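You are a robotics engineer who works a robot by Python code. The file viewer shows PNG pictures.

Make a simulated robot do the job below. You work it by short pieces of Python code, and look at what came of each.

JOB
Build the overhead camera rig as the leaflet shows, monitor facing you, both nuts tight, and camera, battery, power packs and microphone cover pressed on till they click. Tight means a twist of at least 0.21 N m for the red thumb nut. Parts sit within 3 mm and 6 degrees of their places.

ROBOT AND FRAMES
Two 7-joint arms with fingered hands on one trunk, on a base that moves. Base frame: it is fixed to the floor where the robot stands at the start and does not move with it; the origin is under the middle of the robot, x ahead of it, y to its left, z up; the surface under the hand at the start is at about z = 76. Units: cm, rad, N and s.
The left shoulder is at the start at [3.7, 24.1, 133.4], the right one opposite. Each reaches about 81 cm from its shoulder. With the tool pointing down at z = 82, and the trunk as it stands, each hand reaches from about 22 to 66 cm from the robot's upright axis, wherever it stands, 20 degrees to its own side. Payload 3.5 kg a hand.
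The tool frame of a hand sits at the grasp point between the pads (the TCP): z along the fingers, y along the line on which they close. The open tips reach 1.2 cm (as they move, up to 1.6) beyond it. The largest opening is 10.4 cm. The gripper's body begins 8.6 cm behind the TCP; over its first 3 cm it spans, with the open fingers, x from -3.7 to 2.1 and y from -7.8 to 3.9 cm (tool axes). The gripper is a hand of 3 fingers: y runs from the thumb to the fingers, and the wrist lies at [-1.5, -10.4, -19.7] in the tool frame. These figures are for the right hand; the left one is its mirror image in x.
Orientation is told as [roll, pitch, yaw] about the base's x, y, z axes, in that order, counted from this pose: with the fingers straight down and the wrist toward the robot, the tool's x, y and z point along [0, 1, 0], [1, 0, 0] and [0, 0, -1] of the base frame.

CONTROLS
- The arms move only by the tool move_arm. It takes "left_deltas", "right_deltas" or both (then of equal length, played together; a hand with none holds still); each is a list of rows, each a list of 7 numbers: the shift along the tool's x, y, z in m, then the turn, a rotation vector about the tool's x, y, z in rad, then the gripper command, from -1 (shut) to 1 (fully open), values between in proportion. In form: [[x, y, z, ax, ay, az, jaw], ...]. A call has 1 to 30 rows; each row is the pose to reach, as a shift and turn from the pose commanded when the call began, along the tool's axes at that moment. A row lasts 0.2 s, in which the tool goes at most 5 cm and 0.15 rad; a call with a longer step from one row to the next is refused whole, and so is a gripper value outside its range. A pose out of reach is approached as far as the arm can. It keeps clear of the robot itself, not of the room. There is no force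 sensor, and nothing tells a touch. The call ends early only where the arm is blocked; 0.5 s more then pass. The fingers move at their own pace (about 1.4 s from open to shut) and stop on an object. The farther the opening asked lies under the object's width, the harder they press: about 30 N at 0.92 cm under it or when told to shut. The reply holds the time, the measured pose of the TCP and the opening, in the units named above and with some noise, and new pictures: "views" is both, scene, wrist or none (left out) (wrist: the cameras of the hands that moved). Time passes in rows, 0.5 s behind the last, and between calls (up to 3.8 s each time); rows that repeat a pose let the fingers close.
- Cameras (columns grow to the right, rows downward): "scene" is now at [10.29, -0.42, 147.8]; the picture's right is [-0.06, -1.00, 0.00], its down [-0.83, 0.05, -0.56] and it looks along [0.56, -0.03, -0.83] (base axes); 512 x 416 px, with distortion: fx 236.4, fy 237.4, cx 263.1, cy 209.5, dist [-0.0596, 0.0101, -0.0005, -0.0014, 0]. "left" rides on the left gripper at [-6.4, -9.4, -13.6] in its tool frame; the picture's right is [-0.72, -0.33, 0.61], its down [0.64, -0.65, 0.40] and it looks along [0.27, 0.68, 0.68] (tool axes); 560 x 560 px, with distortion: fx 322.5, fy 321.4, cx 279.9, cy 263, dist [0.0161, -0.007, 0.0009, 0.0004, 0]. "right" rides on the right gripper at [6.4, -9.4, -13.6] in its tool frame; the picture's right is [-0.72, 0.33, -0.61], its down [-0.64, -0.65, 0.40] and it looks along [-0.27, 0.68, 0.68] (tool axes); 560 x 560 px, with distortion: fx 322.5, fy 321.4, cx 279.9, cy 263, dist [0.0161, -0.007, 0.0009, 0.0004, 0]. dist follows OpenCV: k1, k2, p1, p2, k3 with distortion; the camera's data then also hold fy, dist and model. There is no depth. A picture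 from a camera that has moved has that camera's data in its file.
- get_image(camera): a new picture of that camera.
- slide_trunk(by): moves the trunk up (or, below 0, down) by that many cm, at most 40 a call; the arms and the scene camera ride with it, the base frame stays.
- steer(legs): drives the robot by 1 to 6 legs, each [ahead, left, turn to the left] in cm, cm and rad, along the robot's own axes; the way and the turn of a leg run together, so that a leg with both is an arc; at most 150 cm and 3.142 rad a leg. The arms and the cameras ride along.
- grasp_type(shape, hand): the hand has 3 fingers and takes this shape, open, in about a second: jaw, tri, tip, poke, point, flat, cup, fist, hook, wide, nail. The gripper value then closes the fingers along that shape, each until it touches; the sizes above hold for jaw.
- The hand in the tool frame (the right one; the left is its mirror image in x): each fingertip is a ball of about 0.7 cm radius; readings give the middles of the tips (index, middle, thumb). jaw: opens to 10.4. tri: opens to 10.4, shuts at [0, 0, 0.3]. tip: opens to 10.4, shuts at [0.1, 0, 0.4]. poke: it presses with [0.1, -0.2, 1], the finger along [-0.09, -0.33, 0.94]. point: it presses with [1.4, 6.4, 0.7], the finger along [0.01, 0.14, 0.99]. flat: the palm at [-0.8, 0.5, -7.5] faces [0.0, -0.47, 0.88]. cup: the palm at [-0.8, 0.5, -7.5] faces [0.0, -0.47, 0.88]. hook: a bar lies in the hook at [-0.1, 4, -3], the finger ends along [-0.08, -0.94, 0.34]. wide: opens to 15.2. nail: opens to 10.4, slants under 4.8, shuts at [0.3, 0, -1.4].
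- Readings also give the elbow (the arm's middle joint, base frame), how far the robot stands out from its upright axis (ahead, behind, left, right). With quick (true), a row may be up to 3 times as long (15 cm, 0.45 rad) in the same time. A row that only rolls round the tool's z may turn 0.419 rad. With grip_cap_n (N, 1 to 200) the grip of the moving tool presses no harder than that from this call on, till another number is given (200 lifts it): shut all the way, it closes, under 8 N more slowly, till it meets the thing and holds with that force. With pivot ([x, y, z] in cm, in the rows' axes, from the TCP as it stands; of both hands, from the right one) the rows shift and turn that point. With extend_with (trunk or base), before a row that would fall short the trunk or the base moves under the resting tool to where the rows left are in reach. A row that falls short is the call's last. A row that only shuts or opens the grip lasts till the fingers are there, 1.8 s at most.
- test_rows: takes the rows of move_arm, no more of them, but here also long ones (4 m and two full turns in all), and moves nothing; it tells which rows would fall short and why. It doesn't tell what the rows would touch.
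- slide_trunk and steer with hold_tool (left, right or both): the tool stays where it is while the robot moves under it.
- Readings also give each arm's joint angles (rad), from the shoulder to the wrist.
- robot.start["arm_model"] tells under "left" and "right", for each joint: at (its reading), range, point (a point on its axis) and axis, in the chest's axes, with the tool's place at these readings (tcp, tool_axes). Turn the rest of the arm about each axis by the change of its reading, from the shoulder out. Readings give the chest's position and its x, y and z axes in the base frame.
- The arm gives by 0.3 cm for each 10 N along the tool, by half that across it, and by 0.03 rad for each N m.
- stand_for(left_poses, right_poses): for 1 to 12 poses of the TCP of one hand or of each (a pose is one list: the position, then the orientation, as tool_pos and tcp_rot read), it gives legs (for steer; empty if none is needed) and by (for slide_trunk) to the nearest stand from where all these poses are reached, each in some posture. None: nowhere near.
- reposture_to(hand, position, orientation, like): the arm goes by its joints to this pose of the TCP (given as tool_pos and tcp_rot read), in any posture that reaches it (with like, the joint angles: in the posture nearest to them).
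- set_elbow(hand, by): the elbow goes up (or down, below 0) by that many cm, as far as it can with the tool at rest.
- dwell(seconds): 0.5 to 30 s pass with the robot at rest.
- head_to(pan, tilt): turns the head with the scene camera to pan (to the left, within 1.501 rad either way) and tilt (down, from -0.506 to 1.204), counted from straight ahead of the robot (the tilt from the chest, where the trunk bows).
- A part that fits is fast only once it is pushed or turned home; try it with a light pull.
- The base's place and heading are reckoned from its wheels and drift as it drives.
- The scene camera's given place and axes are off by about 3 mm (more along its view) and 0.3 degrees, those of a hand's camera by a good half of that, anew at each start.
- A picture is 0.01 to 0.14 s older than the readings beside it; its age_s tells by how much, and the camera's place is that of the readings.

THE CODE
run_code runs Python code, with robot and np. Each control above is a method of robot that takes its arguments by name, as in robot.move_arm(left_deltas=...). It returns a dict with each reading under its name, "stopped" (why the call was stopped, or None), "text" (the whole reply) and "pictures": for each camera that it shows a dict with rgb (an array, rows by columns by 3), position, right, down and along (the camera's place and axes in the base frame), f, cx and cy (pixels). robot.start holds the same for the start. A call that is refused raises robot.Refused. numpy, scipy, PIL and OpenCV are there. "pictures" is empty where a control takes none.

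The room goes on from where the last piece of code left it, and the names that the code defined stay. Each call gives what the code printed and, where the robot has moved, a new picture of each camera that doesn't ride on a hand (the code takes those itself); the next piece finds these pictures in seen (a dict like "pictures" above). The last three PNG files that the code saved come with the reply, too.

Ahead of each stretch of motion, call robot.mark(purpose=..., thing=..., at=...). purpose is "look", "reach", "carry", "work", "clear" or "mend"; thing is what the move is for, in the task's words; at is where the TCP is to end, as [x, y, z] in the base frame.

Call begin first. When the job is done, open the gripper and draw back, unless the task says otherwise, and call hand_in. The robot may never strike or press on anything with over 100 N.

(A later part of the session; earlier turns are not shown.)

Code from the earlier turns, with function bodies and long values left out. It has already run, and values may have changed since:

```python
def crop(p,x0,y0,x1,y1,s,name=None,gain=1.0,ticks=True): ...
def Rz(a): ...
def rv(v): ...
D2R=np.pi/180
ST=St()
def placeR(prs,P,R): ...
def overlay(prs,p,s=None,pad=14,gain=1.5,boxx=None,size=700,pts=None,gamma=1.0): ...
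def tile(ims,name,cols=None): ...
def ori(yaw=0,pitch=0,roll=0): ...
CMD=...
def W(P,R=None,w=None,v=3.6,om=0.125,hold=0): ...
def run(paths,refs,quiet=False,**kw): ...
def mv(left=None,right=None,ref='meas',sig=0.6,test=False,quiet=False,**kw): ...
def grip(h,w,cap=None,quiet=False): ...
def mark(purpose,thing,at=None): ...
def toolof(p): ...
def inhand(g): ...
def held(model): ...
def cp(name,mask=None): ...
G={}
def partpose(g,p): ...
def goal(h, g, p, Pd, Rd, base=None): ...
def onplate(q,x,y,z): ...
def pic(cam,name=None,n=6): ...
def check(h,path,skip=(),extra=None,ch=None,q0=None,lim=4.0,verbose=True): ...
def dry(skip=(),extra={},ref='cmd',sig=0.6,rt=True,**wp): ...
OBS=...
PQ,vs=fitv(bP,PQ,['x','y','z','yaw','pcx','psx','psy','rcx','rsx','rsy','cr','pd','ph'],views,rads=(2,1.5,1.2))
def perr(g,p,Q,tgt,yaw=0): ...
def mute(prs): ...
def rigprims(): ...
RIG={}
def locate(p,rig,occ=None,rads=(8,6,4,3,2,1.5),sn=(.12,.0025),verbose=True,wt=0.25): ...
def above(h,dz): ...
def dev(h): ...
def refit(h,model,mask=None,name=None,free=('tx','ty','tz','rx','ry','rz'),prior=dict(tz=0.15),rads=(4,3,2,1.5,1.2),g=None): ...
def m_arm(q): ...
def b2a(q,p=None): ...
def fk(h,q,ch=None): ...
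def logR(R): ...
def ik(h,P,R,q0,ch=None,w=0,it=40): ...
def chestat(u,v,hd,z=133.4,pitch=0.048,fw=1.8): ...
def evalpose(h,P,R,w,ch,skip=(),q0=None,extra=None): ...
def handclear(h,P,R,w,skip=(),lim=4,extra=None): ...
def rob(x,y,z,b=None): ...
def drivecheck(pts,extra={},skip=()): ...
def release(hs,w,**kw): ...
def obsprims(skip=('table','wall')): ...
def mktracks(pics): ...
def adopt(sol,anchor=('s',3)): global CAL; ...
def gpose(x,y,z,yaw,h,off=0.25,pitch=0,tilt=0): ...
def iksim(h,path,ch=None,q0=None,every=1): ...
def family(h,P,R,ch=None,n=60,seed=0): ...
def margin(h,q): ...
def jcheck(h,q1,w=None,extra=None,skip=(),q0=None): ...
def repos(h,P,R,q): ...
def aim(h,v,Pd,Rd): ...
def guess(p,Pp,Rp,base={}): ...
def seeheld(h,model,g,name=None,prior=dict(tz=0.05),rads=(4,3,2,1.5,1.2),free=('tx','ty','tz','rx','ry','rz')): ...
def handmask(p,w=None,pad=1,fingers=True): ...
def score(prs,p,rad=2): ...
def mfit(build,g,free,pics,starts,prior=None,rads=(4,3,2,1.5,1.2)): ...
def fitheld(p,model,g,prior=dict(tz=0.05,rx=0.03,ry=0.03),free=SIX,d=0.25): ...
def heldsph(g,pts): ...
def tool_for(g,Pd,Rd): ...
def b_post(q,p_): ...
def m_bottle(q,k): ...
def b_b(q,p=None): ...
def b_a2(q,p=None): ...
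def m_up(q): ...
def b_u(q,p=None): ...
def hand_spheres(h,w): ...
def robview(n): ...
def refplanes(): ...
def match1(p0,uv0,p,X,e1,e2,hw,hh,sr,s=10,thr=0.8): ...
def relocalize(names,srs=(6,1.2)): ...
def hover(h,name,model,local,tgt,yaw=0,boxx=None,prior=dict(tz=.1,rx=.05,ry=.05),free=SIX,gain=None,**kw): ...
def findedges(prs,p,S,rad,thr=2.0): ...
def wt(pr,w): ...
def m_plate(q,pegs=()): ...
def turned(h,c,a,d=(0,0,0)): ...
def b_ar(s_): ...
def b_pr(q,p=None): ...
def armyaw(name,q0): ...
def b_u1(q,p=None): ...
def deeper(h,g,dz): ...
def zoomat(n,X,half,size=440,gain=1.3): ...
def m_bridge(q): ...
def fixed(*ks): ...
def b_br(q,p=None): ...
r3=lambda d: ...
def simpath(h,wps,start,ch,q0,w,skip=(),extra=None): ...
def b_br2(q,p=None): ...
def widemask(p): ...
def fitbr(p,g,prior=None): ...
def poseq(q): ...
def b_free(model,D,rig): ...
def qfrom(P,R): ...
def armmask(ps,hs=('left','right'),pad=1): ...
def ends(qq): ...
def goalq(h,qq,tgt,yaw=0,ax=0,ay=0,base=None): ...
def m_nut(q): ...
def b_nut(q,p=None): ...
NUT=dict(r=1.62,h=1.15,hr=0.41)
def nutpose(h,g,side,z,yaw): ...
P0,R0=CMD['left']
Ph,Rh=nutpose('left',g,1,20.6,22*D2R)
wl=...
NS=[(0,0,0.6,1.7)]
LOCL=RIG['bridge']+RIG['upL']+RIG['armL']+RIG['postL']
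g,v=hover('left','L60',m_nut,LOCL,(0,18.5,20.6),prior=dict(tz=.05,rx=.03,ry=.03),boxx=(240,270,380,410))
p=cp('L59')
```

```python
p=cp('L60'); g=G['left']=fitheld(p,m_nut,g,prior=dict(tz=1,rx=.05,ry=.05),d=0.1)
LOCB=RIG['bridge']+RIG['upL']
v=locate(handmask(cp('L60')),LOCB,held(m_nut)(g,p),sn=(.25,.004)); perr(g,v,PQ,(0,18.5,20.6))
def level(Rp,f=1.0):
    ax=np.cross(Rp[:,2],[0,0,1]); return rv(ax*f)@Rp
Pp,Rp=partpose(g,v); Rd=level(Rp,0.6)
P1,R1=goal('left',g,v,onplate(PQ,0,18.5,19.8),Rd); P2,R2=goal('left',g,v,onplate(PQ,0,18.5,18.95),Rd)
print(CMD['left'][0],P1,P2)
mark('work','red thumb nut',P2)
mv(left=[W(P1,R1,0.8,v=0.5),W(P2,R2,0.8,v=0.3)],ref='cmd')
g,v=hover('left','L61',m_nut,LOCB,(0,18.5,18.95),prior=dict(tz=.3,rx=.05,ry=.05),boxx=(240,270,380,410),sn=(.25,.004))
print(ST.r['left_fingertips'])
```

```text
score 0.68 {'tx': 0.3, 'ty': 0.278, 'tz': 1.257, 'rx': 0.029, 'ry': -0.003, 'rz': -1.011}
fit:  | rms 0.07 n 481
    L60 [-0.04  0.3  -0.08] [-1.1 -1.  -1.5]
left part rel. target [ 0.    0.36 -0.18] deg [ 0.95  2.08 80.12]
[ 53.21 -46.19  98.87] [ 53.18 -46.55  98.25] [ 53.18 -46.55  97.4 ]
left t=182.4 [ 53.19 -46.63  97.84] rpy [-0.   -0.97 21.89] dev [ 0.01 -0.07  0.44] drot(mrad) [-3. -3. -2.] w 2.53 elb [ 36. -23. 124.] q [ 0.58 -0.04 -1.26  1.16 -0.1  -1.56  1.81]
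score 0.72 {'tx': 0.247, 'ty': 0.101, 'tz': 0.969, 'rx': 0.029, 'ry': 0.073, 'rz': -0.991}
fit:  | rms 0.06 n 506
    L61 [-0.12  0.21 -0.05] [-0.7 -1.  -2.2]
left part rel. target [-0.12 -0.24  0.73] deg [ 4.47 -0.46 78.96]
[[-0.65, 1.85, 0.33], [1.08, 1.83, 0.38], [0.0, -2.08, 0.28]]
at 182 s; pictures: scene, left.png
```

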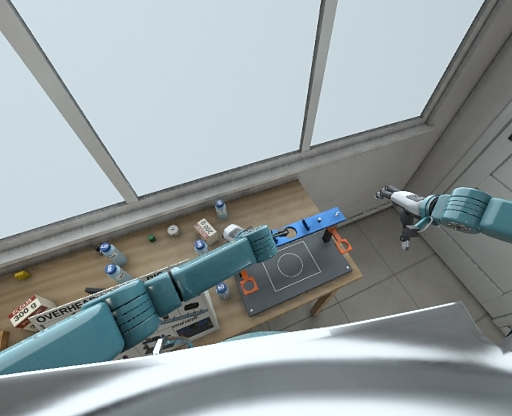

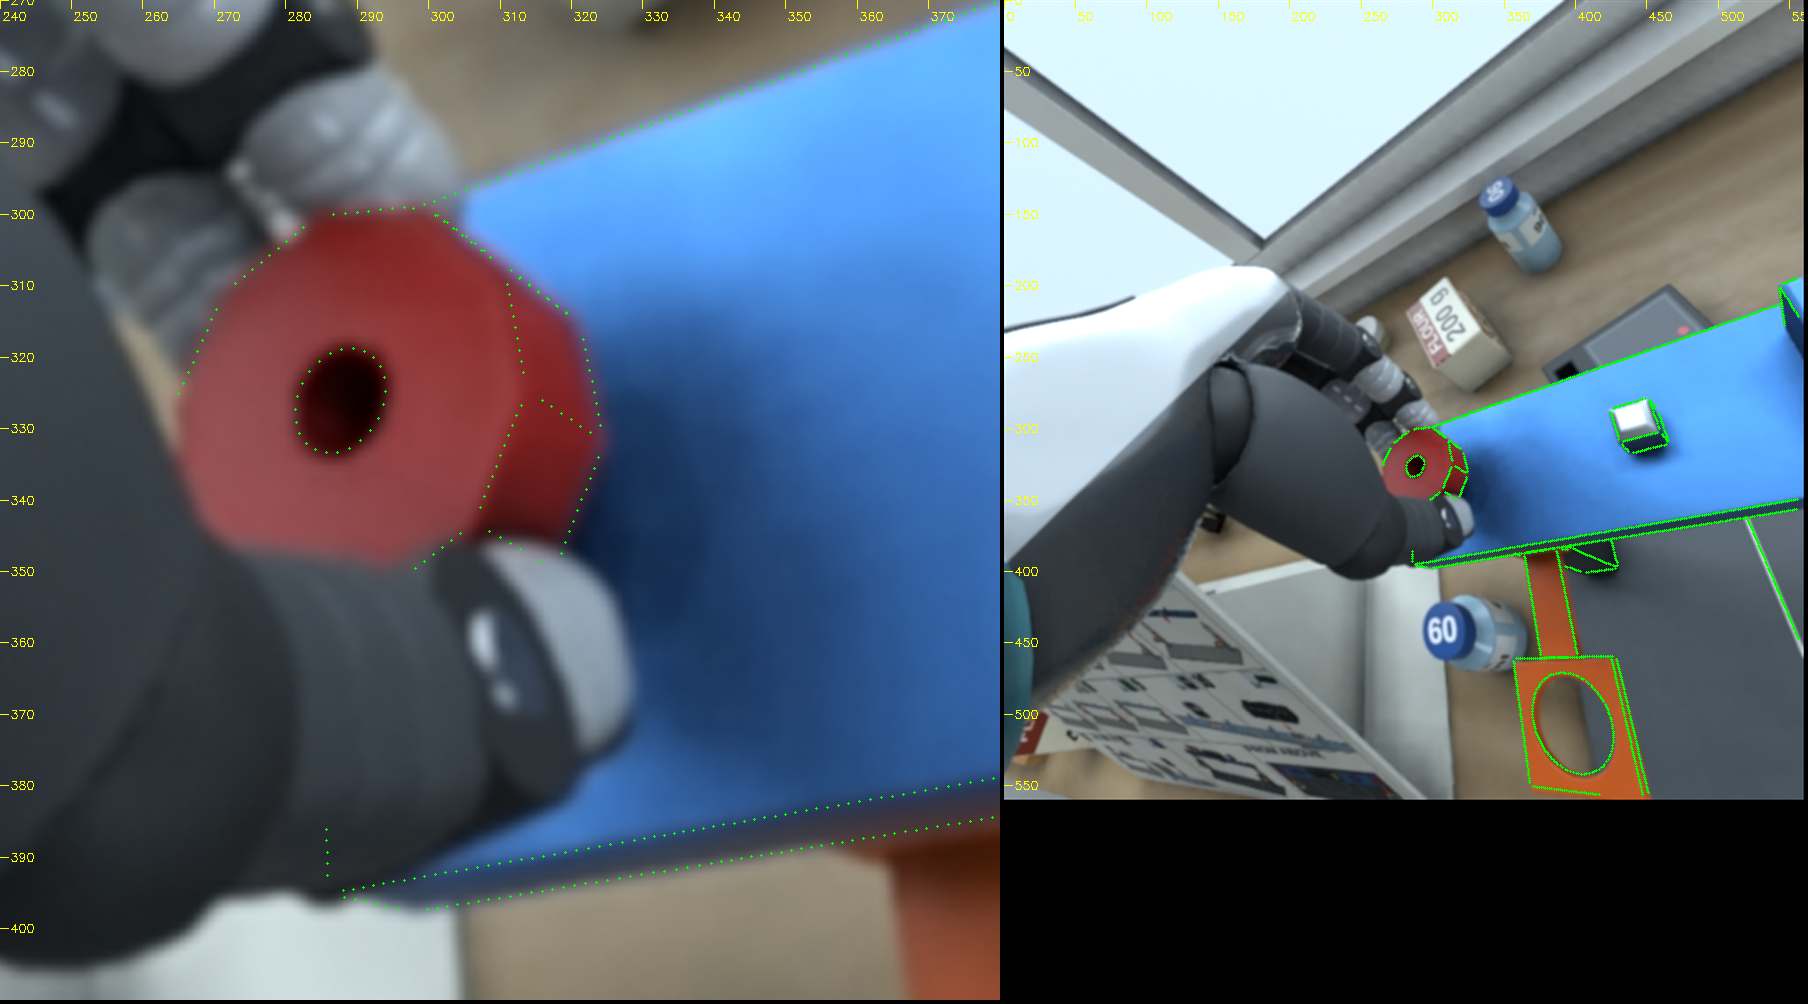

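```python
def screw(h,c,a,dz=0,w=0.8,om=0.14,dxy=(0,0),hold=0):
    P0,R0=CMD[h]; n=max(1,int(np.ceil(abs(a)/om))); c=np.array([c[0],c[1],0.]); path=[]
    ts=np.linspace(0,1,n+1)[1:]
    for t in list(ts)+[1]*hold:
        path.append((c+Rz(a*t)@(P0-c)+np.array([dxy[0],dxy[1],dz])*t,Rz(a*t)@R0,w))
    return path
def runp(h,path,**kw): return run({h:path},{h:CMD[h]},**kw)
def nutview(h,name,side,show=True,z0=19.0):
    p=pic(h,name); loc=RIG['bridge']+RIG['upL']+RIG['upR']+RIG['armL']+RIG['armR']
    g=G[h]=fitheld(p,m_nut,G[h],prior=dict(tz=.02,rx=.03,ry=.03),d=0.15)
    v=locate(handmask(cp(name)),loc,held(m_nut)(g,p),sn=(.25,.004),verbose=False); perr(g,v,PQ,(0,18.5*side,0)); handmask(v,fingers=False)
    print('tips',ST.r[h+'_fingertips'])
    if show:
        boxx=(180,270,320,410) if h=='right' else (240,270,380,410); gain=1.1 if h=='right' else 1.5
        tile([overlay(loc+held(m_nut)(g,v),v,boxx=boxx,size=800,gain=gain),overlay(rigprims()+held(m_nut)(g,v),v,boxx=(0,0,560,560),size=800,gain=gain)],h+'.png')
    return g,v
G['left']=deeper('left',G['left'],1.12-G['left']['tz']); G['left'].update(ry=0,rx=0.02)
P0,R0=CMD['left']; cN=P0+R0@[0.25,0.12,1.1]; print(cN)
path=screw('left',cN,-60*D2R,dz=0)
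runp('left',path)
g,v=nutview('left','L62',1)
```

```text
[ 53.21 -46.27  96.3 ]
left t=184.4 [ 52.93 -46.41  97.8 ] rpy [  0.29  -0.8  -37.75] dev [-0.02 -0.03  0.4 ] drot(mrad) [1. 0. 4.] w 2.52 elb [ 41. -13. 127.] q [ 0.72  0.34 -1.5   1.48  0.17 -0.91  1.1 ]
score 0.77 {'tx': 0.29, 'ty': 0.2, 'tz': 1.122, 'rx': -0.015, 'ry': 0.098, 'rz': -0.981}
left part rel. target [ 0.06 -0.21 19.37] deg [ 2.5  -5.91 18.65]
tips [[-0.65, 1.85, 0.33], [1.12, 1.64, 0.23], [0.0, -2.2, 0.3]]
at 184 s; pictures: scene, left.png
```

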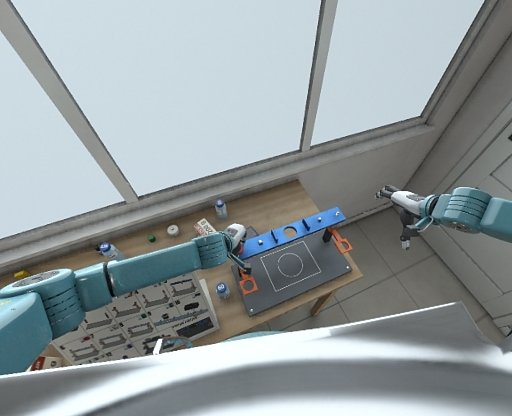

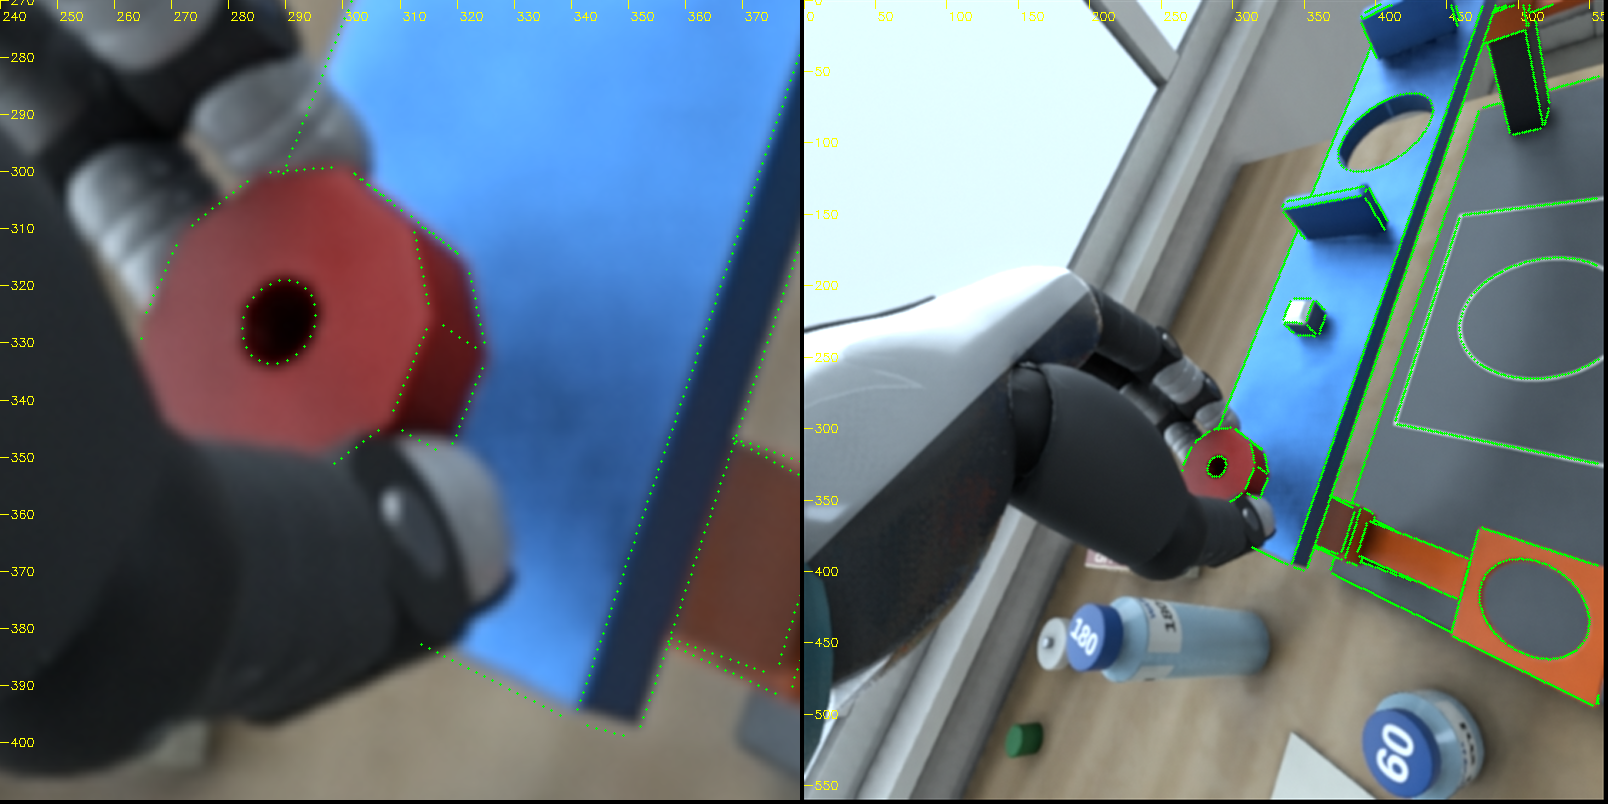

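```python
P0,R0=CMD['left']
mark('mend','red thumb nut',P0+[0,0.2,0.75])
mv(left=[W(P0+[0,0.05,0.6],R0,0.8,v=0.5),W(P0+[-0.03,0.2,0.8],R0,0.8,v=0.4)],ref='cmd')
g,v=nutview('left','L63',1)
p=cp('L63')
for dz in(-.2,.2): fitheld(p,m_nut,deeper('left',g,dz),prior=dict(tz=1,rx=.1,ry=.1),d=0.1)
```

```text
left t=185.5 [ 52.83 -46.2   98.34] rpy [  0.23  -0.52 -37.93] dev [-0.09 -0.02  0.14] drot(mrad) [4. 5. 1.] w 2.48 elb [ 41. -13. 127.] q [ 0.73  0.35 -1.5   1.5   0.18 -0.92  1.1 ]
score 0.70 {'tx': 0.243, 'ty': 0.148, 'tz': 1.125, 'rx': 0.005, 'ry': 0.022, 'rz': -1.016}
left part rel. target [-0.07  0.   19.84] deg [ 0.49 -1.59 20.48]
tips [[-0.65, 1.85, 0.33], [1.05, 1.8, 0.39], [0.0, -2.2, 0.3]]
score 0.71 {'tx': 0.264, 'ty': 0.222, 'tz': 1.218, 'rx': -0.014, 'ry': -0.002, 'rz': -1.006}
score 0.71 {'tx': 0.265, 'ty': 0.225, 'tz': 1.221, 'rx': -0.015, 'ry': -0.002, 'rz': -1.006}
at 186 s; pictures: scene, left.png
```

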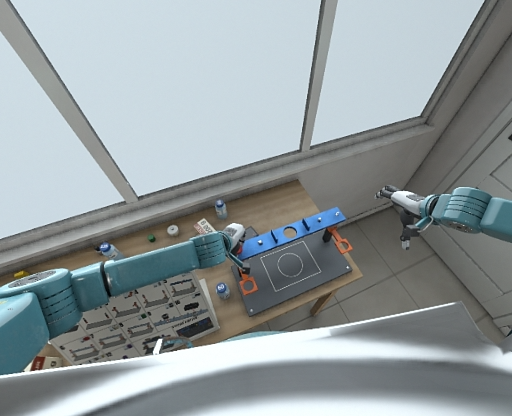

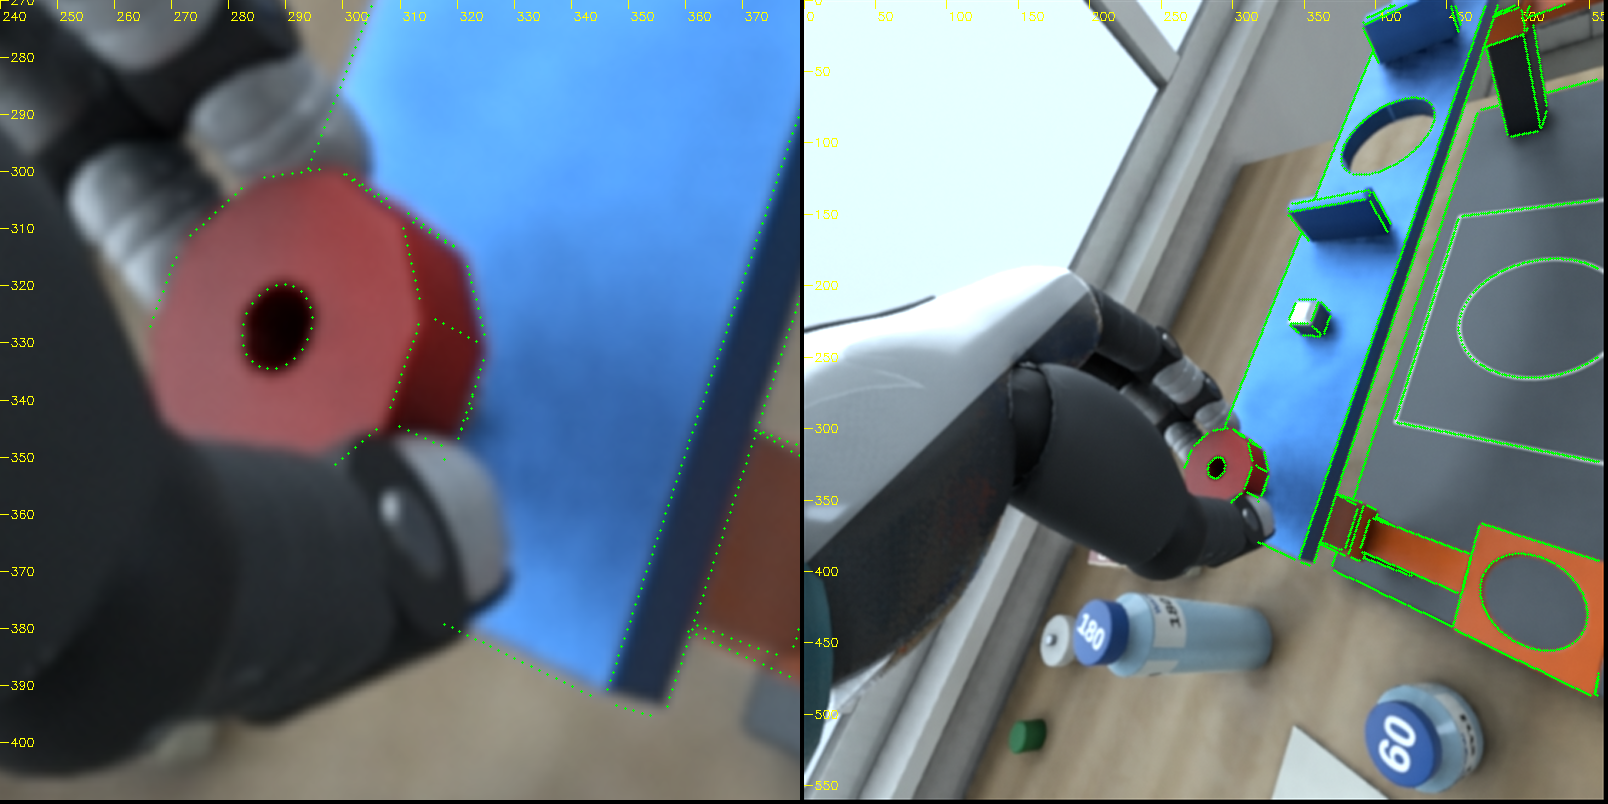

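```python
P0,R0=CMD['left']
mark('work','red thumb nut',P0+[0,0,-0.85])
mv(left=[W(P0+[0.04,-0.02,-0.85],R0,0.8,v=0.3)],ref='cmd')
g,v=nutview('left','L64',1)
```

```text
left t=186.6 [ 52.97 -46.32  97.74] rpy [  0.17  -0.92 -37.93] dev [ 0.01 -0.12  0.39] drot(mrad) [-1. -0.  1.] w 2.53 elb [ 41. -13. 127.] q [ 0.74  0.35 -1.52  1.48  0.17 -0.9   1.12]
score 0.74 {'tx': 0.296, 'ty': 0.214, 'tz': 1.128, 'rx': -0.013, 'ry': 0.063, 'rz': -0.991}
left part rel. target [ 0.09 -0.02 19.38] deg [ 1.02 -4.35 19.12]
tips [[-0.65, 1.85, 0.33], [1.05, 1.8, 0.39], [0.0, -2.2, 0.3]]
at 187 s; pictures: scene, left.png
```

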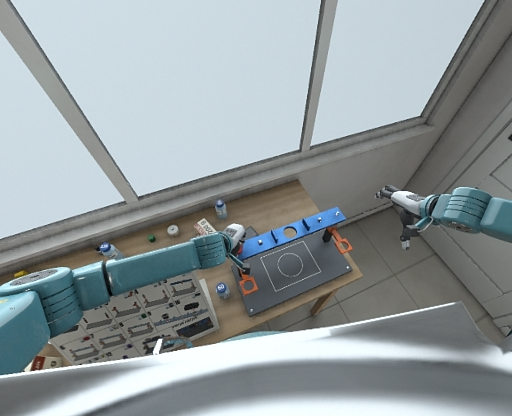

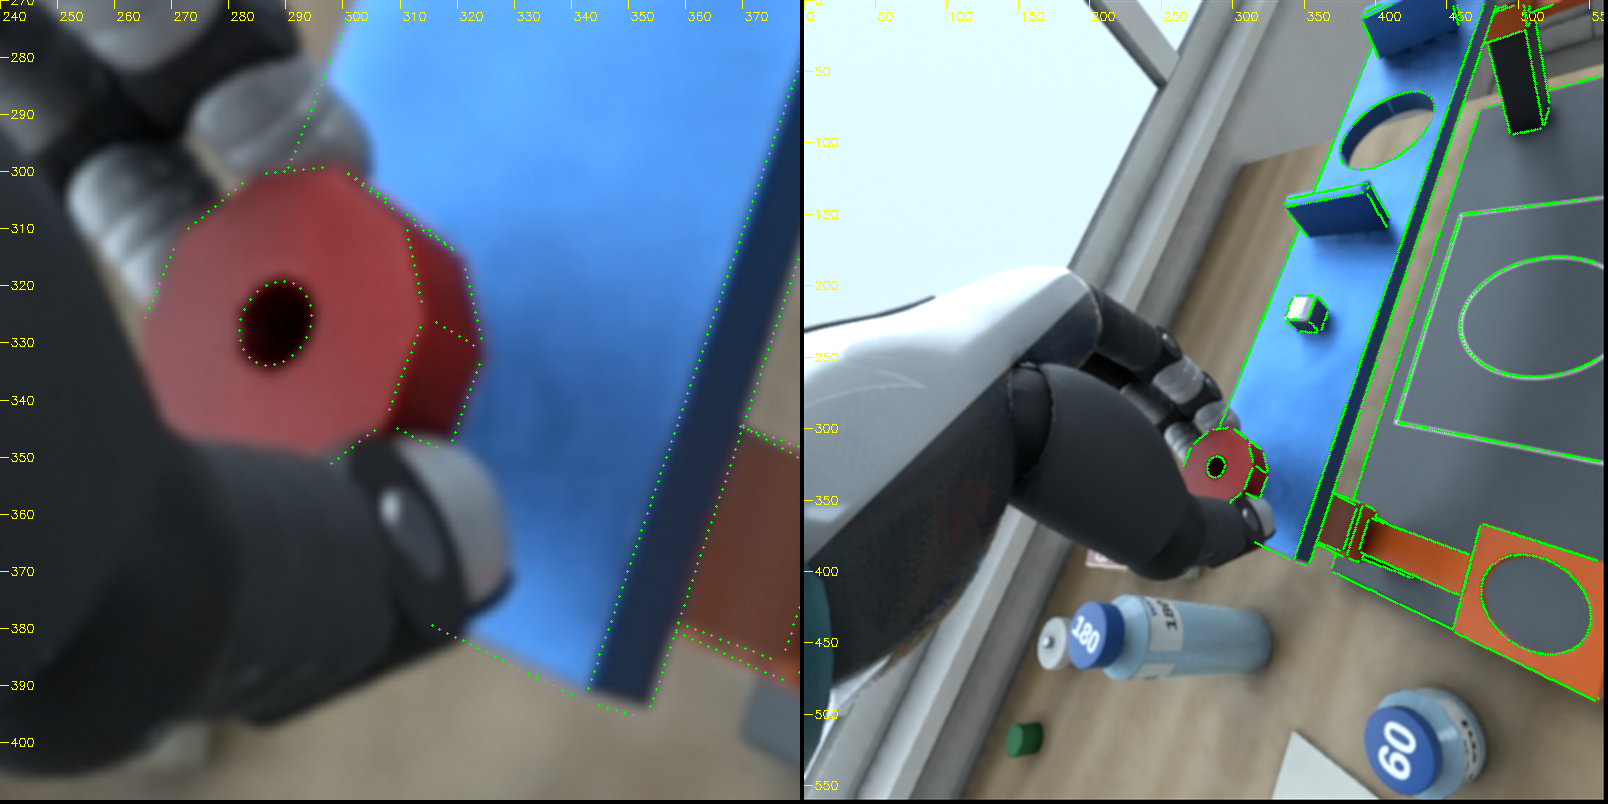

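```python
P0,R0=CMD['left']; cN=P0+R0@[0.27,0.18,1.1]; print(cN)
path=screw('left',cN,-68*D2R,dz=-0.05,dxy=(-0.03,0))
runp('left',path)
g,v=nutview('left','L65',1)
```

```text
[ 53.28 -46.11  96.26]
left t=189.1 [ 52.93 -45.74  97.45] rpy [   0.23   -0.86 -106.05] dev [-0.11  0.1   0.15] drot(mrad) [-0. -0. -1.] w 2.48 elb [ 48. -22. 140.] q [ 1.34  0.06 -2.56  1.04  0.24  0.41  1.13]
score 0.73 {'tx': 0.196, 'ty': 0.155, 'tz': 1.128, 'rx': 0.004, 'ry': 0.007, 'rz': -1.005}
left part rel. target [-0.01 -0.05 19.01] deg [ -0.32  -1.19 -48.4 ]
tips [[-0.65, 1.85, 0.33], [1.05, 1.8, 0.39], [-0.01, -2.09, 0.33]]
at 189 s; pictures: scene, left.png
```

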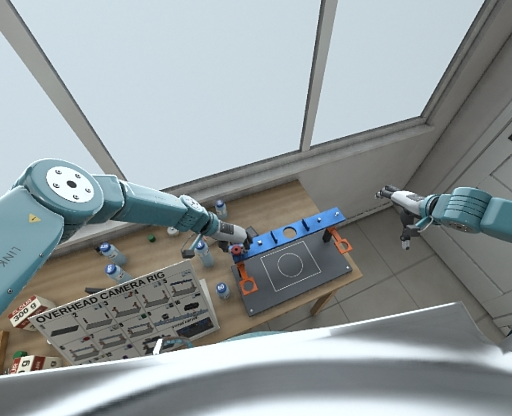

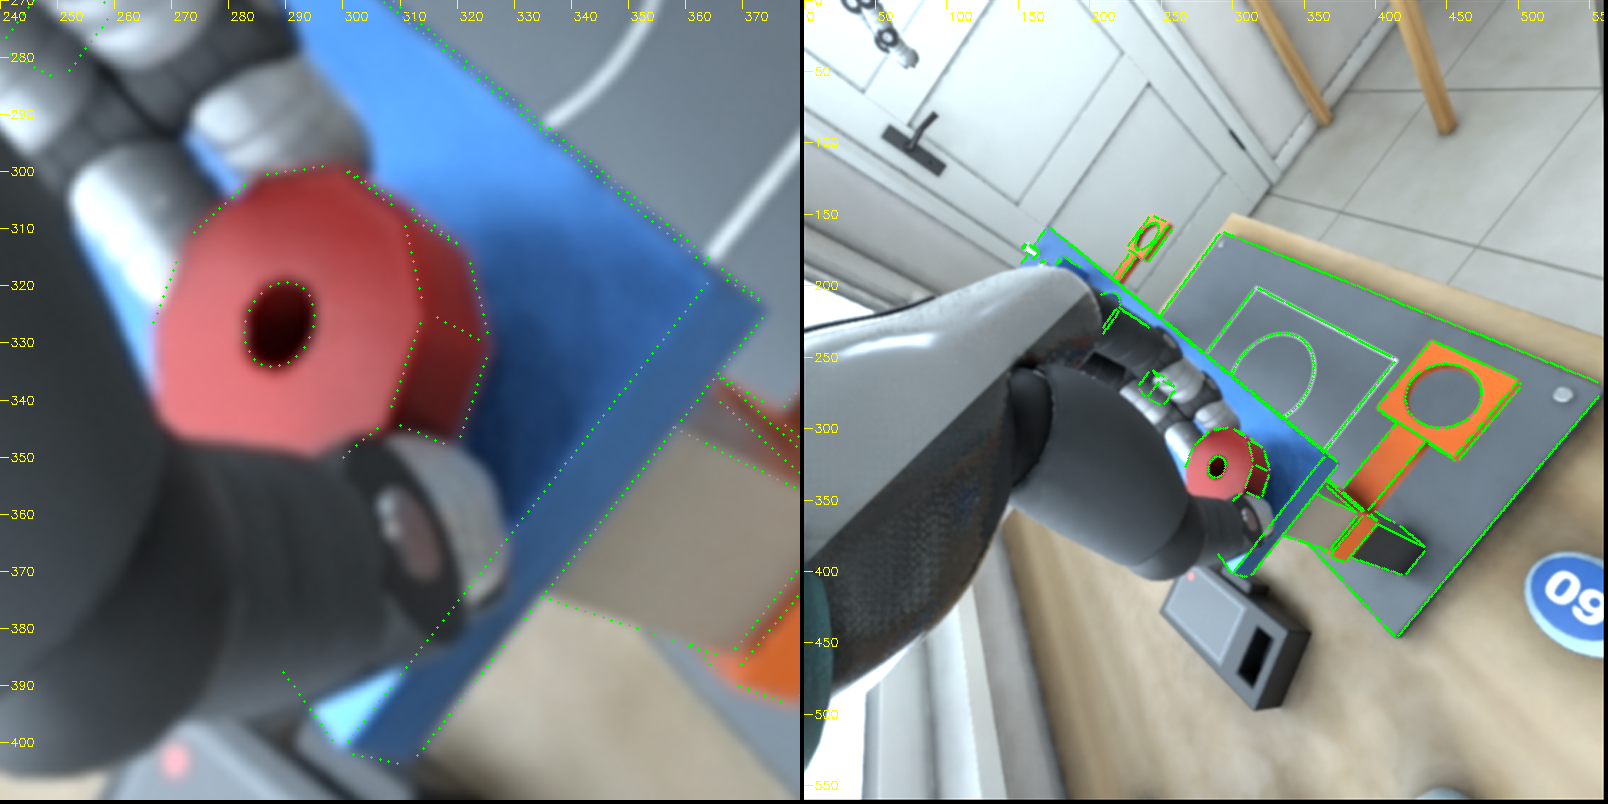

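```python
P0,R0=CMD['left']
mv(left=[W(P0+[0,0.02,-0.55],R0,0.8,v=0.28)],ref='cmd')
g,v=nutview('left','L66',1)
```

```text
left t=190.0 [ 53.08 -45.91  96.96] rpy [   0.23   -0.86 -106.05] dev [ 0.04 -0.09  0.21] drot(mrad) [-0. -0. -1.] w 2.59 elb [ 48. -21. 139.] q [ 1.3   0.08 -2.5   1.    0.13  0.42  1.2 ]
score 0.71 {'tx': 0.182, 'ty': 0.234, 'tz': 1.124, 'rx': -0.006, 'ry': -0.008, 'rz': -1.002}
left part rel. target [-0.01 -0.16 18.57] deg [ -1.13  -0.24 -48.54]
tips [[-0.65, 1.85, 0.33], [1.07, 1.75, 0.25], [-0.01, -2.09, 0.33]]
at 190 s; pictures: scene, left.png
```

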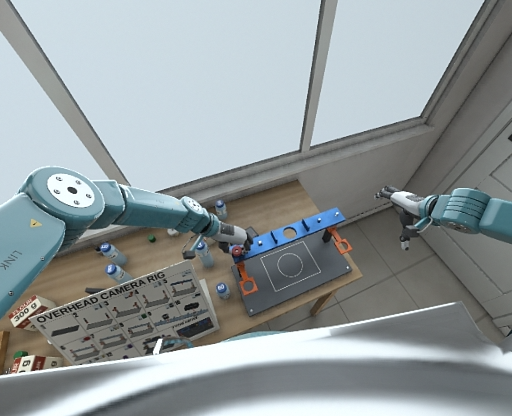

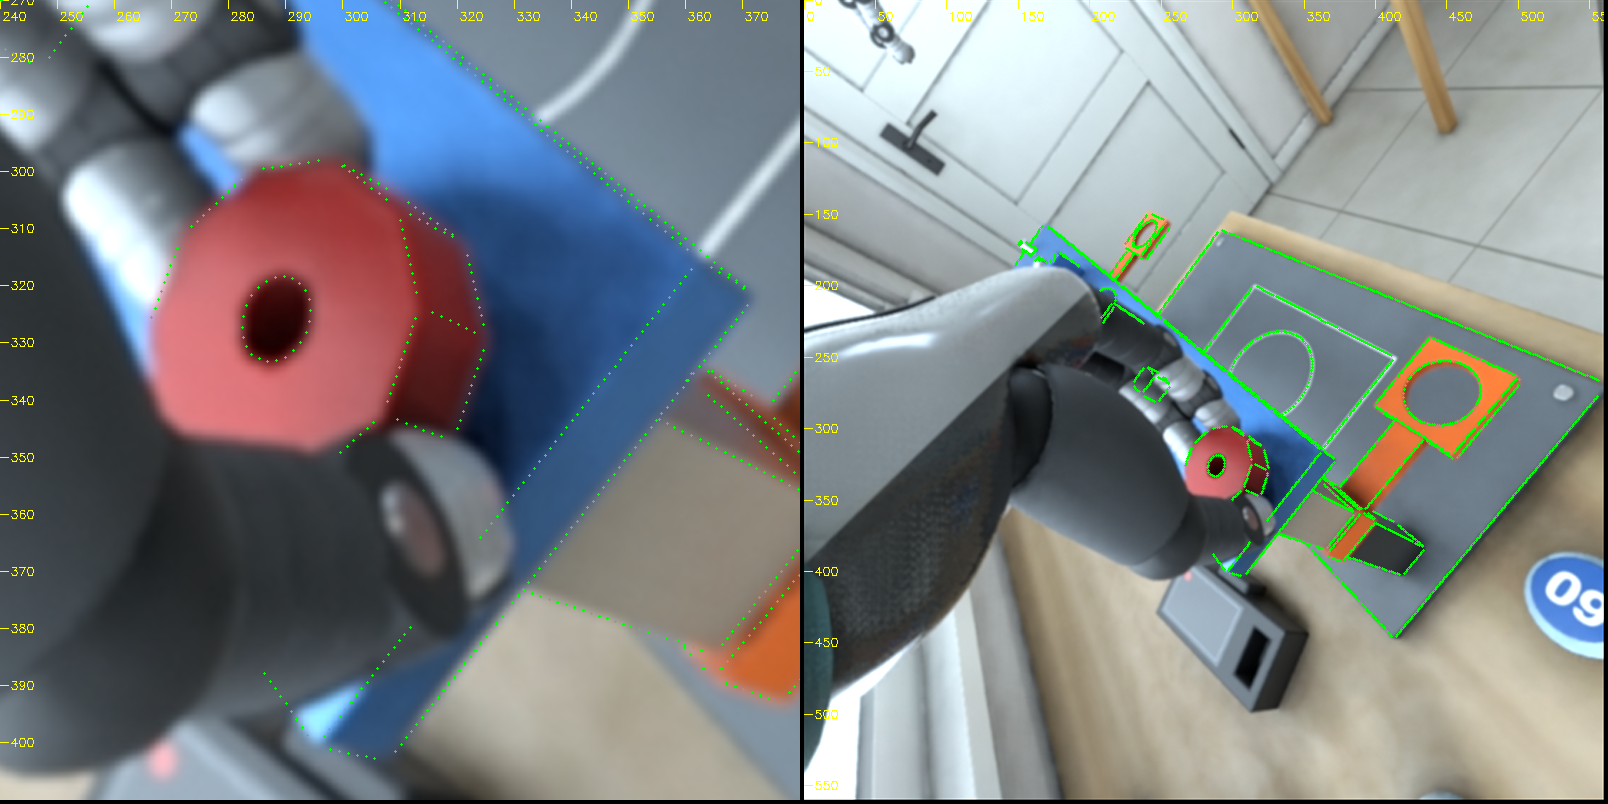

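```python
P0,R0=CMD['left']
mv(left=[W(P0+[0,0.04,-0.3],R0,0.8,v=0.15)],ref='cmd')
g,v=nutview('left','L67',1)
```

```text
left t=190.9 [ 53.11 -45.91  96.97] rpy [   0.23   -0.97 -105.99] dev [ 0.07 -0.13  0.52] drot(mrad) [-2.  0.  0.] w 2.64 elb [ 48. -21. 138.] q [ 1.28  0.1  -2.44  1.   -0.02  0.42  1.29]
score 0.70 {'tx': 0.19, 'ty': 0.317, 'tz': 1.119, 'rx': -0.018, 'ry': -0.021, 'rz': -0.981}
left part rel. target [-0.01 -0.21 18.53] deg [ -1.88   0.23 -49.65]
tips [[-0.65, 1.85, 0.33], [1.07, 1.75, 0.25], [-0.01, -2.09, 0.33]]
at 191 s; pictures: scene, left.png
```

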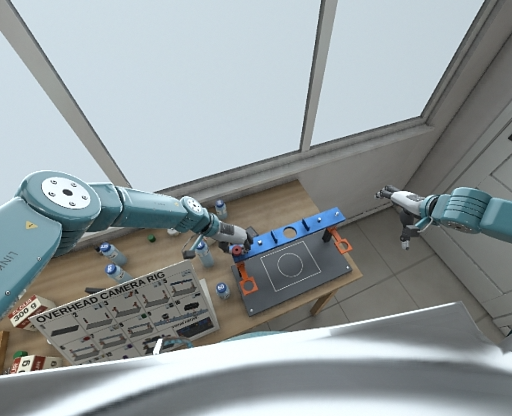

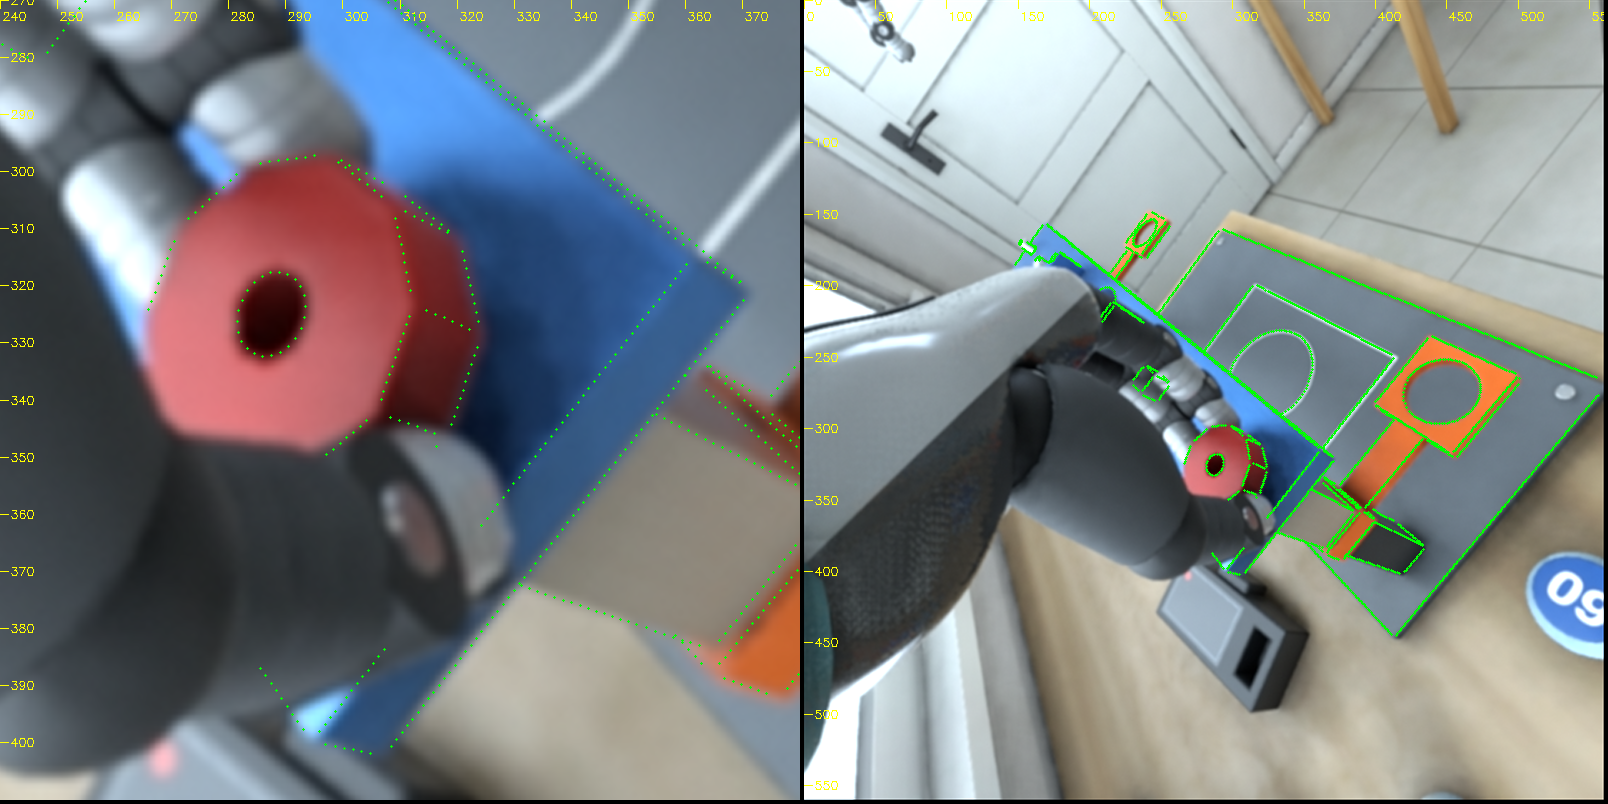

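```python
cN=np.array([53.2,-46.08]); 
def nutframe(h,c,yaw,z,off):
    R=ori(yaw); return np.array([c[0],c[1],z])-R@np.array([off[0],off[1],0]),R
def arc(h,c,y0,y1,z0,z1,w,off,om=0.14,hold=0):
    n=max(1,int(np.ceil(abs(y1-y0)/om))); ts=list(np.linspace(0,1,n+1)[1:])+[1]*hold
    return [(*nutframe(h,c,y0+(y1-y0)*t,z0+(z1-z0)*t,off),w) for t in ts]
OFFL=(0.22,0.14)
y0=-106*D2R; y1=22*D2R
path=[(*nutframe('left',cN,y0,96.72,OFFL),4.2)]+arc('left',cN,y0,y1,96.72,96.72,4.2,OFFL,om=0.145)
print(path[0][0],CMD['left'][0])
out=iksim('left',path); print(out[-1][0],max(o[1] for o in out))
check('left',path,skip=('upL','rbridge'))
```

```text
[ 53.03 -45.88  96.72] [ 53.04 -45.78  96.45]
[ 0.95 -0.04 -1.9   1.12  0.5  -1.43  2.22] 0.0011772377950296591
left n 17 end [ 53.15 -46.34  96.72] rpy [ 0.  0. 22.] ikerr 0.00 q [ 0.95 -0.04 -1.9   1.12  0.5  -1.43  2.22] elb [ 42. -25. 131.] |
at 191 s; pictures: none, as the robot has not moved
```

```python
mark('work','red thumb nut',[53.2,-46.08,96.5])
release(['left'],4.2)
runp('left',path)
p=pic('left','L68')
def nutfree(h,name,side,q0=None,show=True):
    loc=RIG['bridge']+RIG['upL']+RIG['upR']+RIG['armL']+RIG['armR']
    q0=q0 or dict(px=0,py=18.5*side,pz=18.5,ax=0,ay=0,az=0)
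    b=lambda q,p=None: placeR(m_nut(NUT),*poseq(q))
    v=locate(handmask(cp(name)),loc,b(q0),sn=(.25,.004),verbose=False); handmask(v,fingers=False)
    q=mfit(b,q0,['px','py','pz','az'],[v],[{'az':a,'pz':z} for a in np.arange(0,.62,.125) for z in(-.25,0.1)],prior=dict(px=.03,py=.03))
    print('nut az mod 36: %.1f'%((q['az']/D2R)%36))
    if show:
        boxx=(180,270,320,410) if h=='right' else (240,270,380,410); gain=1.1 if h=='right' else 1.5
        tile([overlay(loc+b(q),v,boxx=boxx,size=800,gain=gain),crop(v,*boxx,800/140,gain=gain)],h+'.png')
    return q,v
q,v=nutfree('left','L68',1); print(Rz(-PQ['yaw'])@(toolof(v)[0]-onplate(PQ,0,18.5,0)))
```

```text
left t=192.5 [ 53.09 -45.8   96.57] rpy [   0.23   -0.86 -105.99] dev [ 0.05 -0.02  0.12] drot(mrad) [-0. -0.  0.] w 4.31 elb [ 48. -21. 138.] q [ 1.26  0.1  -2.44  0.99 -0.02  0.42  1.29]
left t=196.3 [ 53.17 -46.35  96.82] rpy [ 0.17 -0.17 21.95] dev [ 0.02 -0.01  0.1 ] drot(mrad) [ 4. -2. -1.] w 4.28 elb [ 41. -24. 129.] q [ 0.89 -0.02 -1.78  1.13  0.39 -1.48  2.15]
score 0.62 {'px': -0.073, 'py': 18.611, 'pz': 18.89, 'az': 0.423}
nut az mod 36: 24.3
[-0.14 -0.2  19.51]
at 196 s; pictures: scene, left.png
```

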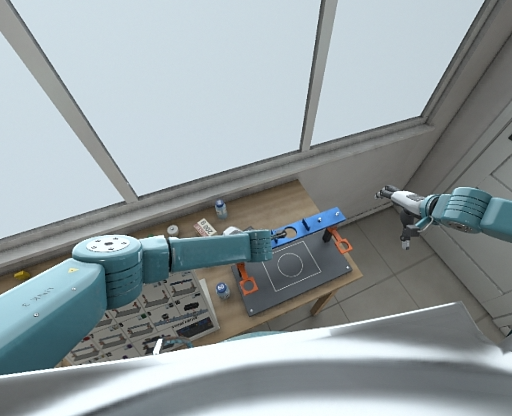

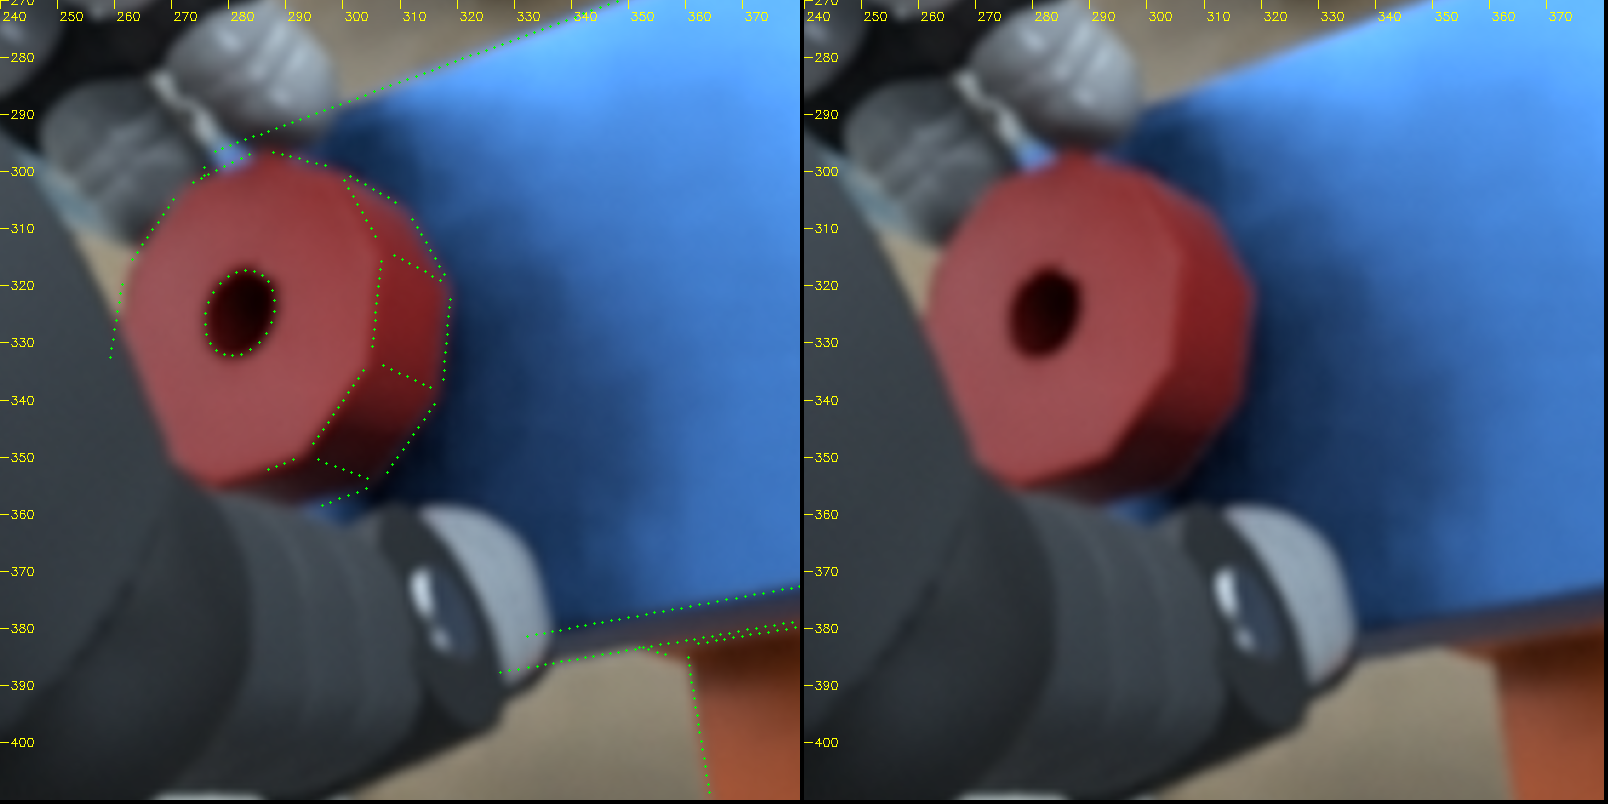

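```python
grip('left',0.8,cap=12)
y0=22*D2R; y1=-104*D2R
path=arc('left',cN,y0,y1,96.6,96.45,0.8,OFFL,om=0.145)
runp('left',path)
p=pic('left','L69'); print(ST.r['left_fingertips'])
q,v=nutfree('left','L69',1); print(Rz(-PQ['yaw'])@(toolof(v)[0]-onplate(PQ,0,18.5,0)))
```

```text
left t=197.6 [ 53.19 -46.33  96.83] rpy [ 0.17 -0.34 21.83] dev [0.03 0.   0.11] drot(mrad) [ 5. -4. -3.] w 2.49 elb [ 41. -24. 129.] q [ 0.89 -0.02 -1.78  1.13  0.39 -1.48  2.15]
tips [[-0.48, 1.89, 0.37], [1.18, 2.0, 0.43], [-0.01, -2.13, 0.3]]
left t=201.1 [ 52.93 -45.85  96.67] rpy [  -0.23   -0.17 -103.99] dev [-0.09  0.04  0.22] drot(mrad) [-2.  5.  0.] w 2.56 elb [ 48. -21. 138.] q [ 1.29  0.09 -2.49  1.01  0.08  0.38  1.27]
[[-0.74, 1.91, 0.39], [1.06, 1.96, 0.36], [-0.08, -1.99, 0.3]]
score 0.68 {'px': -0.026, 'py': 18.457, 'pz': 18.61, 'az': 0.097}
nut az mod 36: 5.6
[-0.24  0.06 19.07]
at 201 s; pictures: scene, left.png
```

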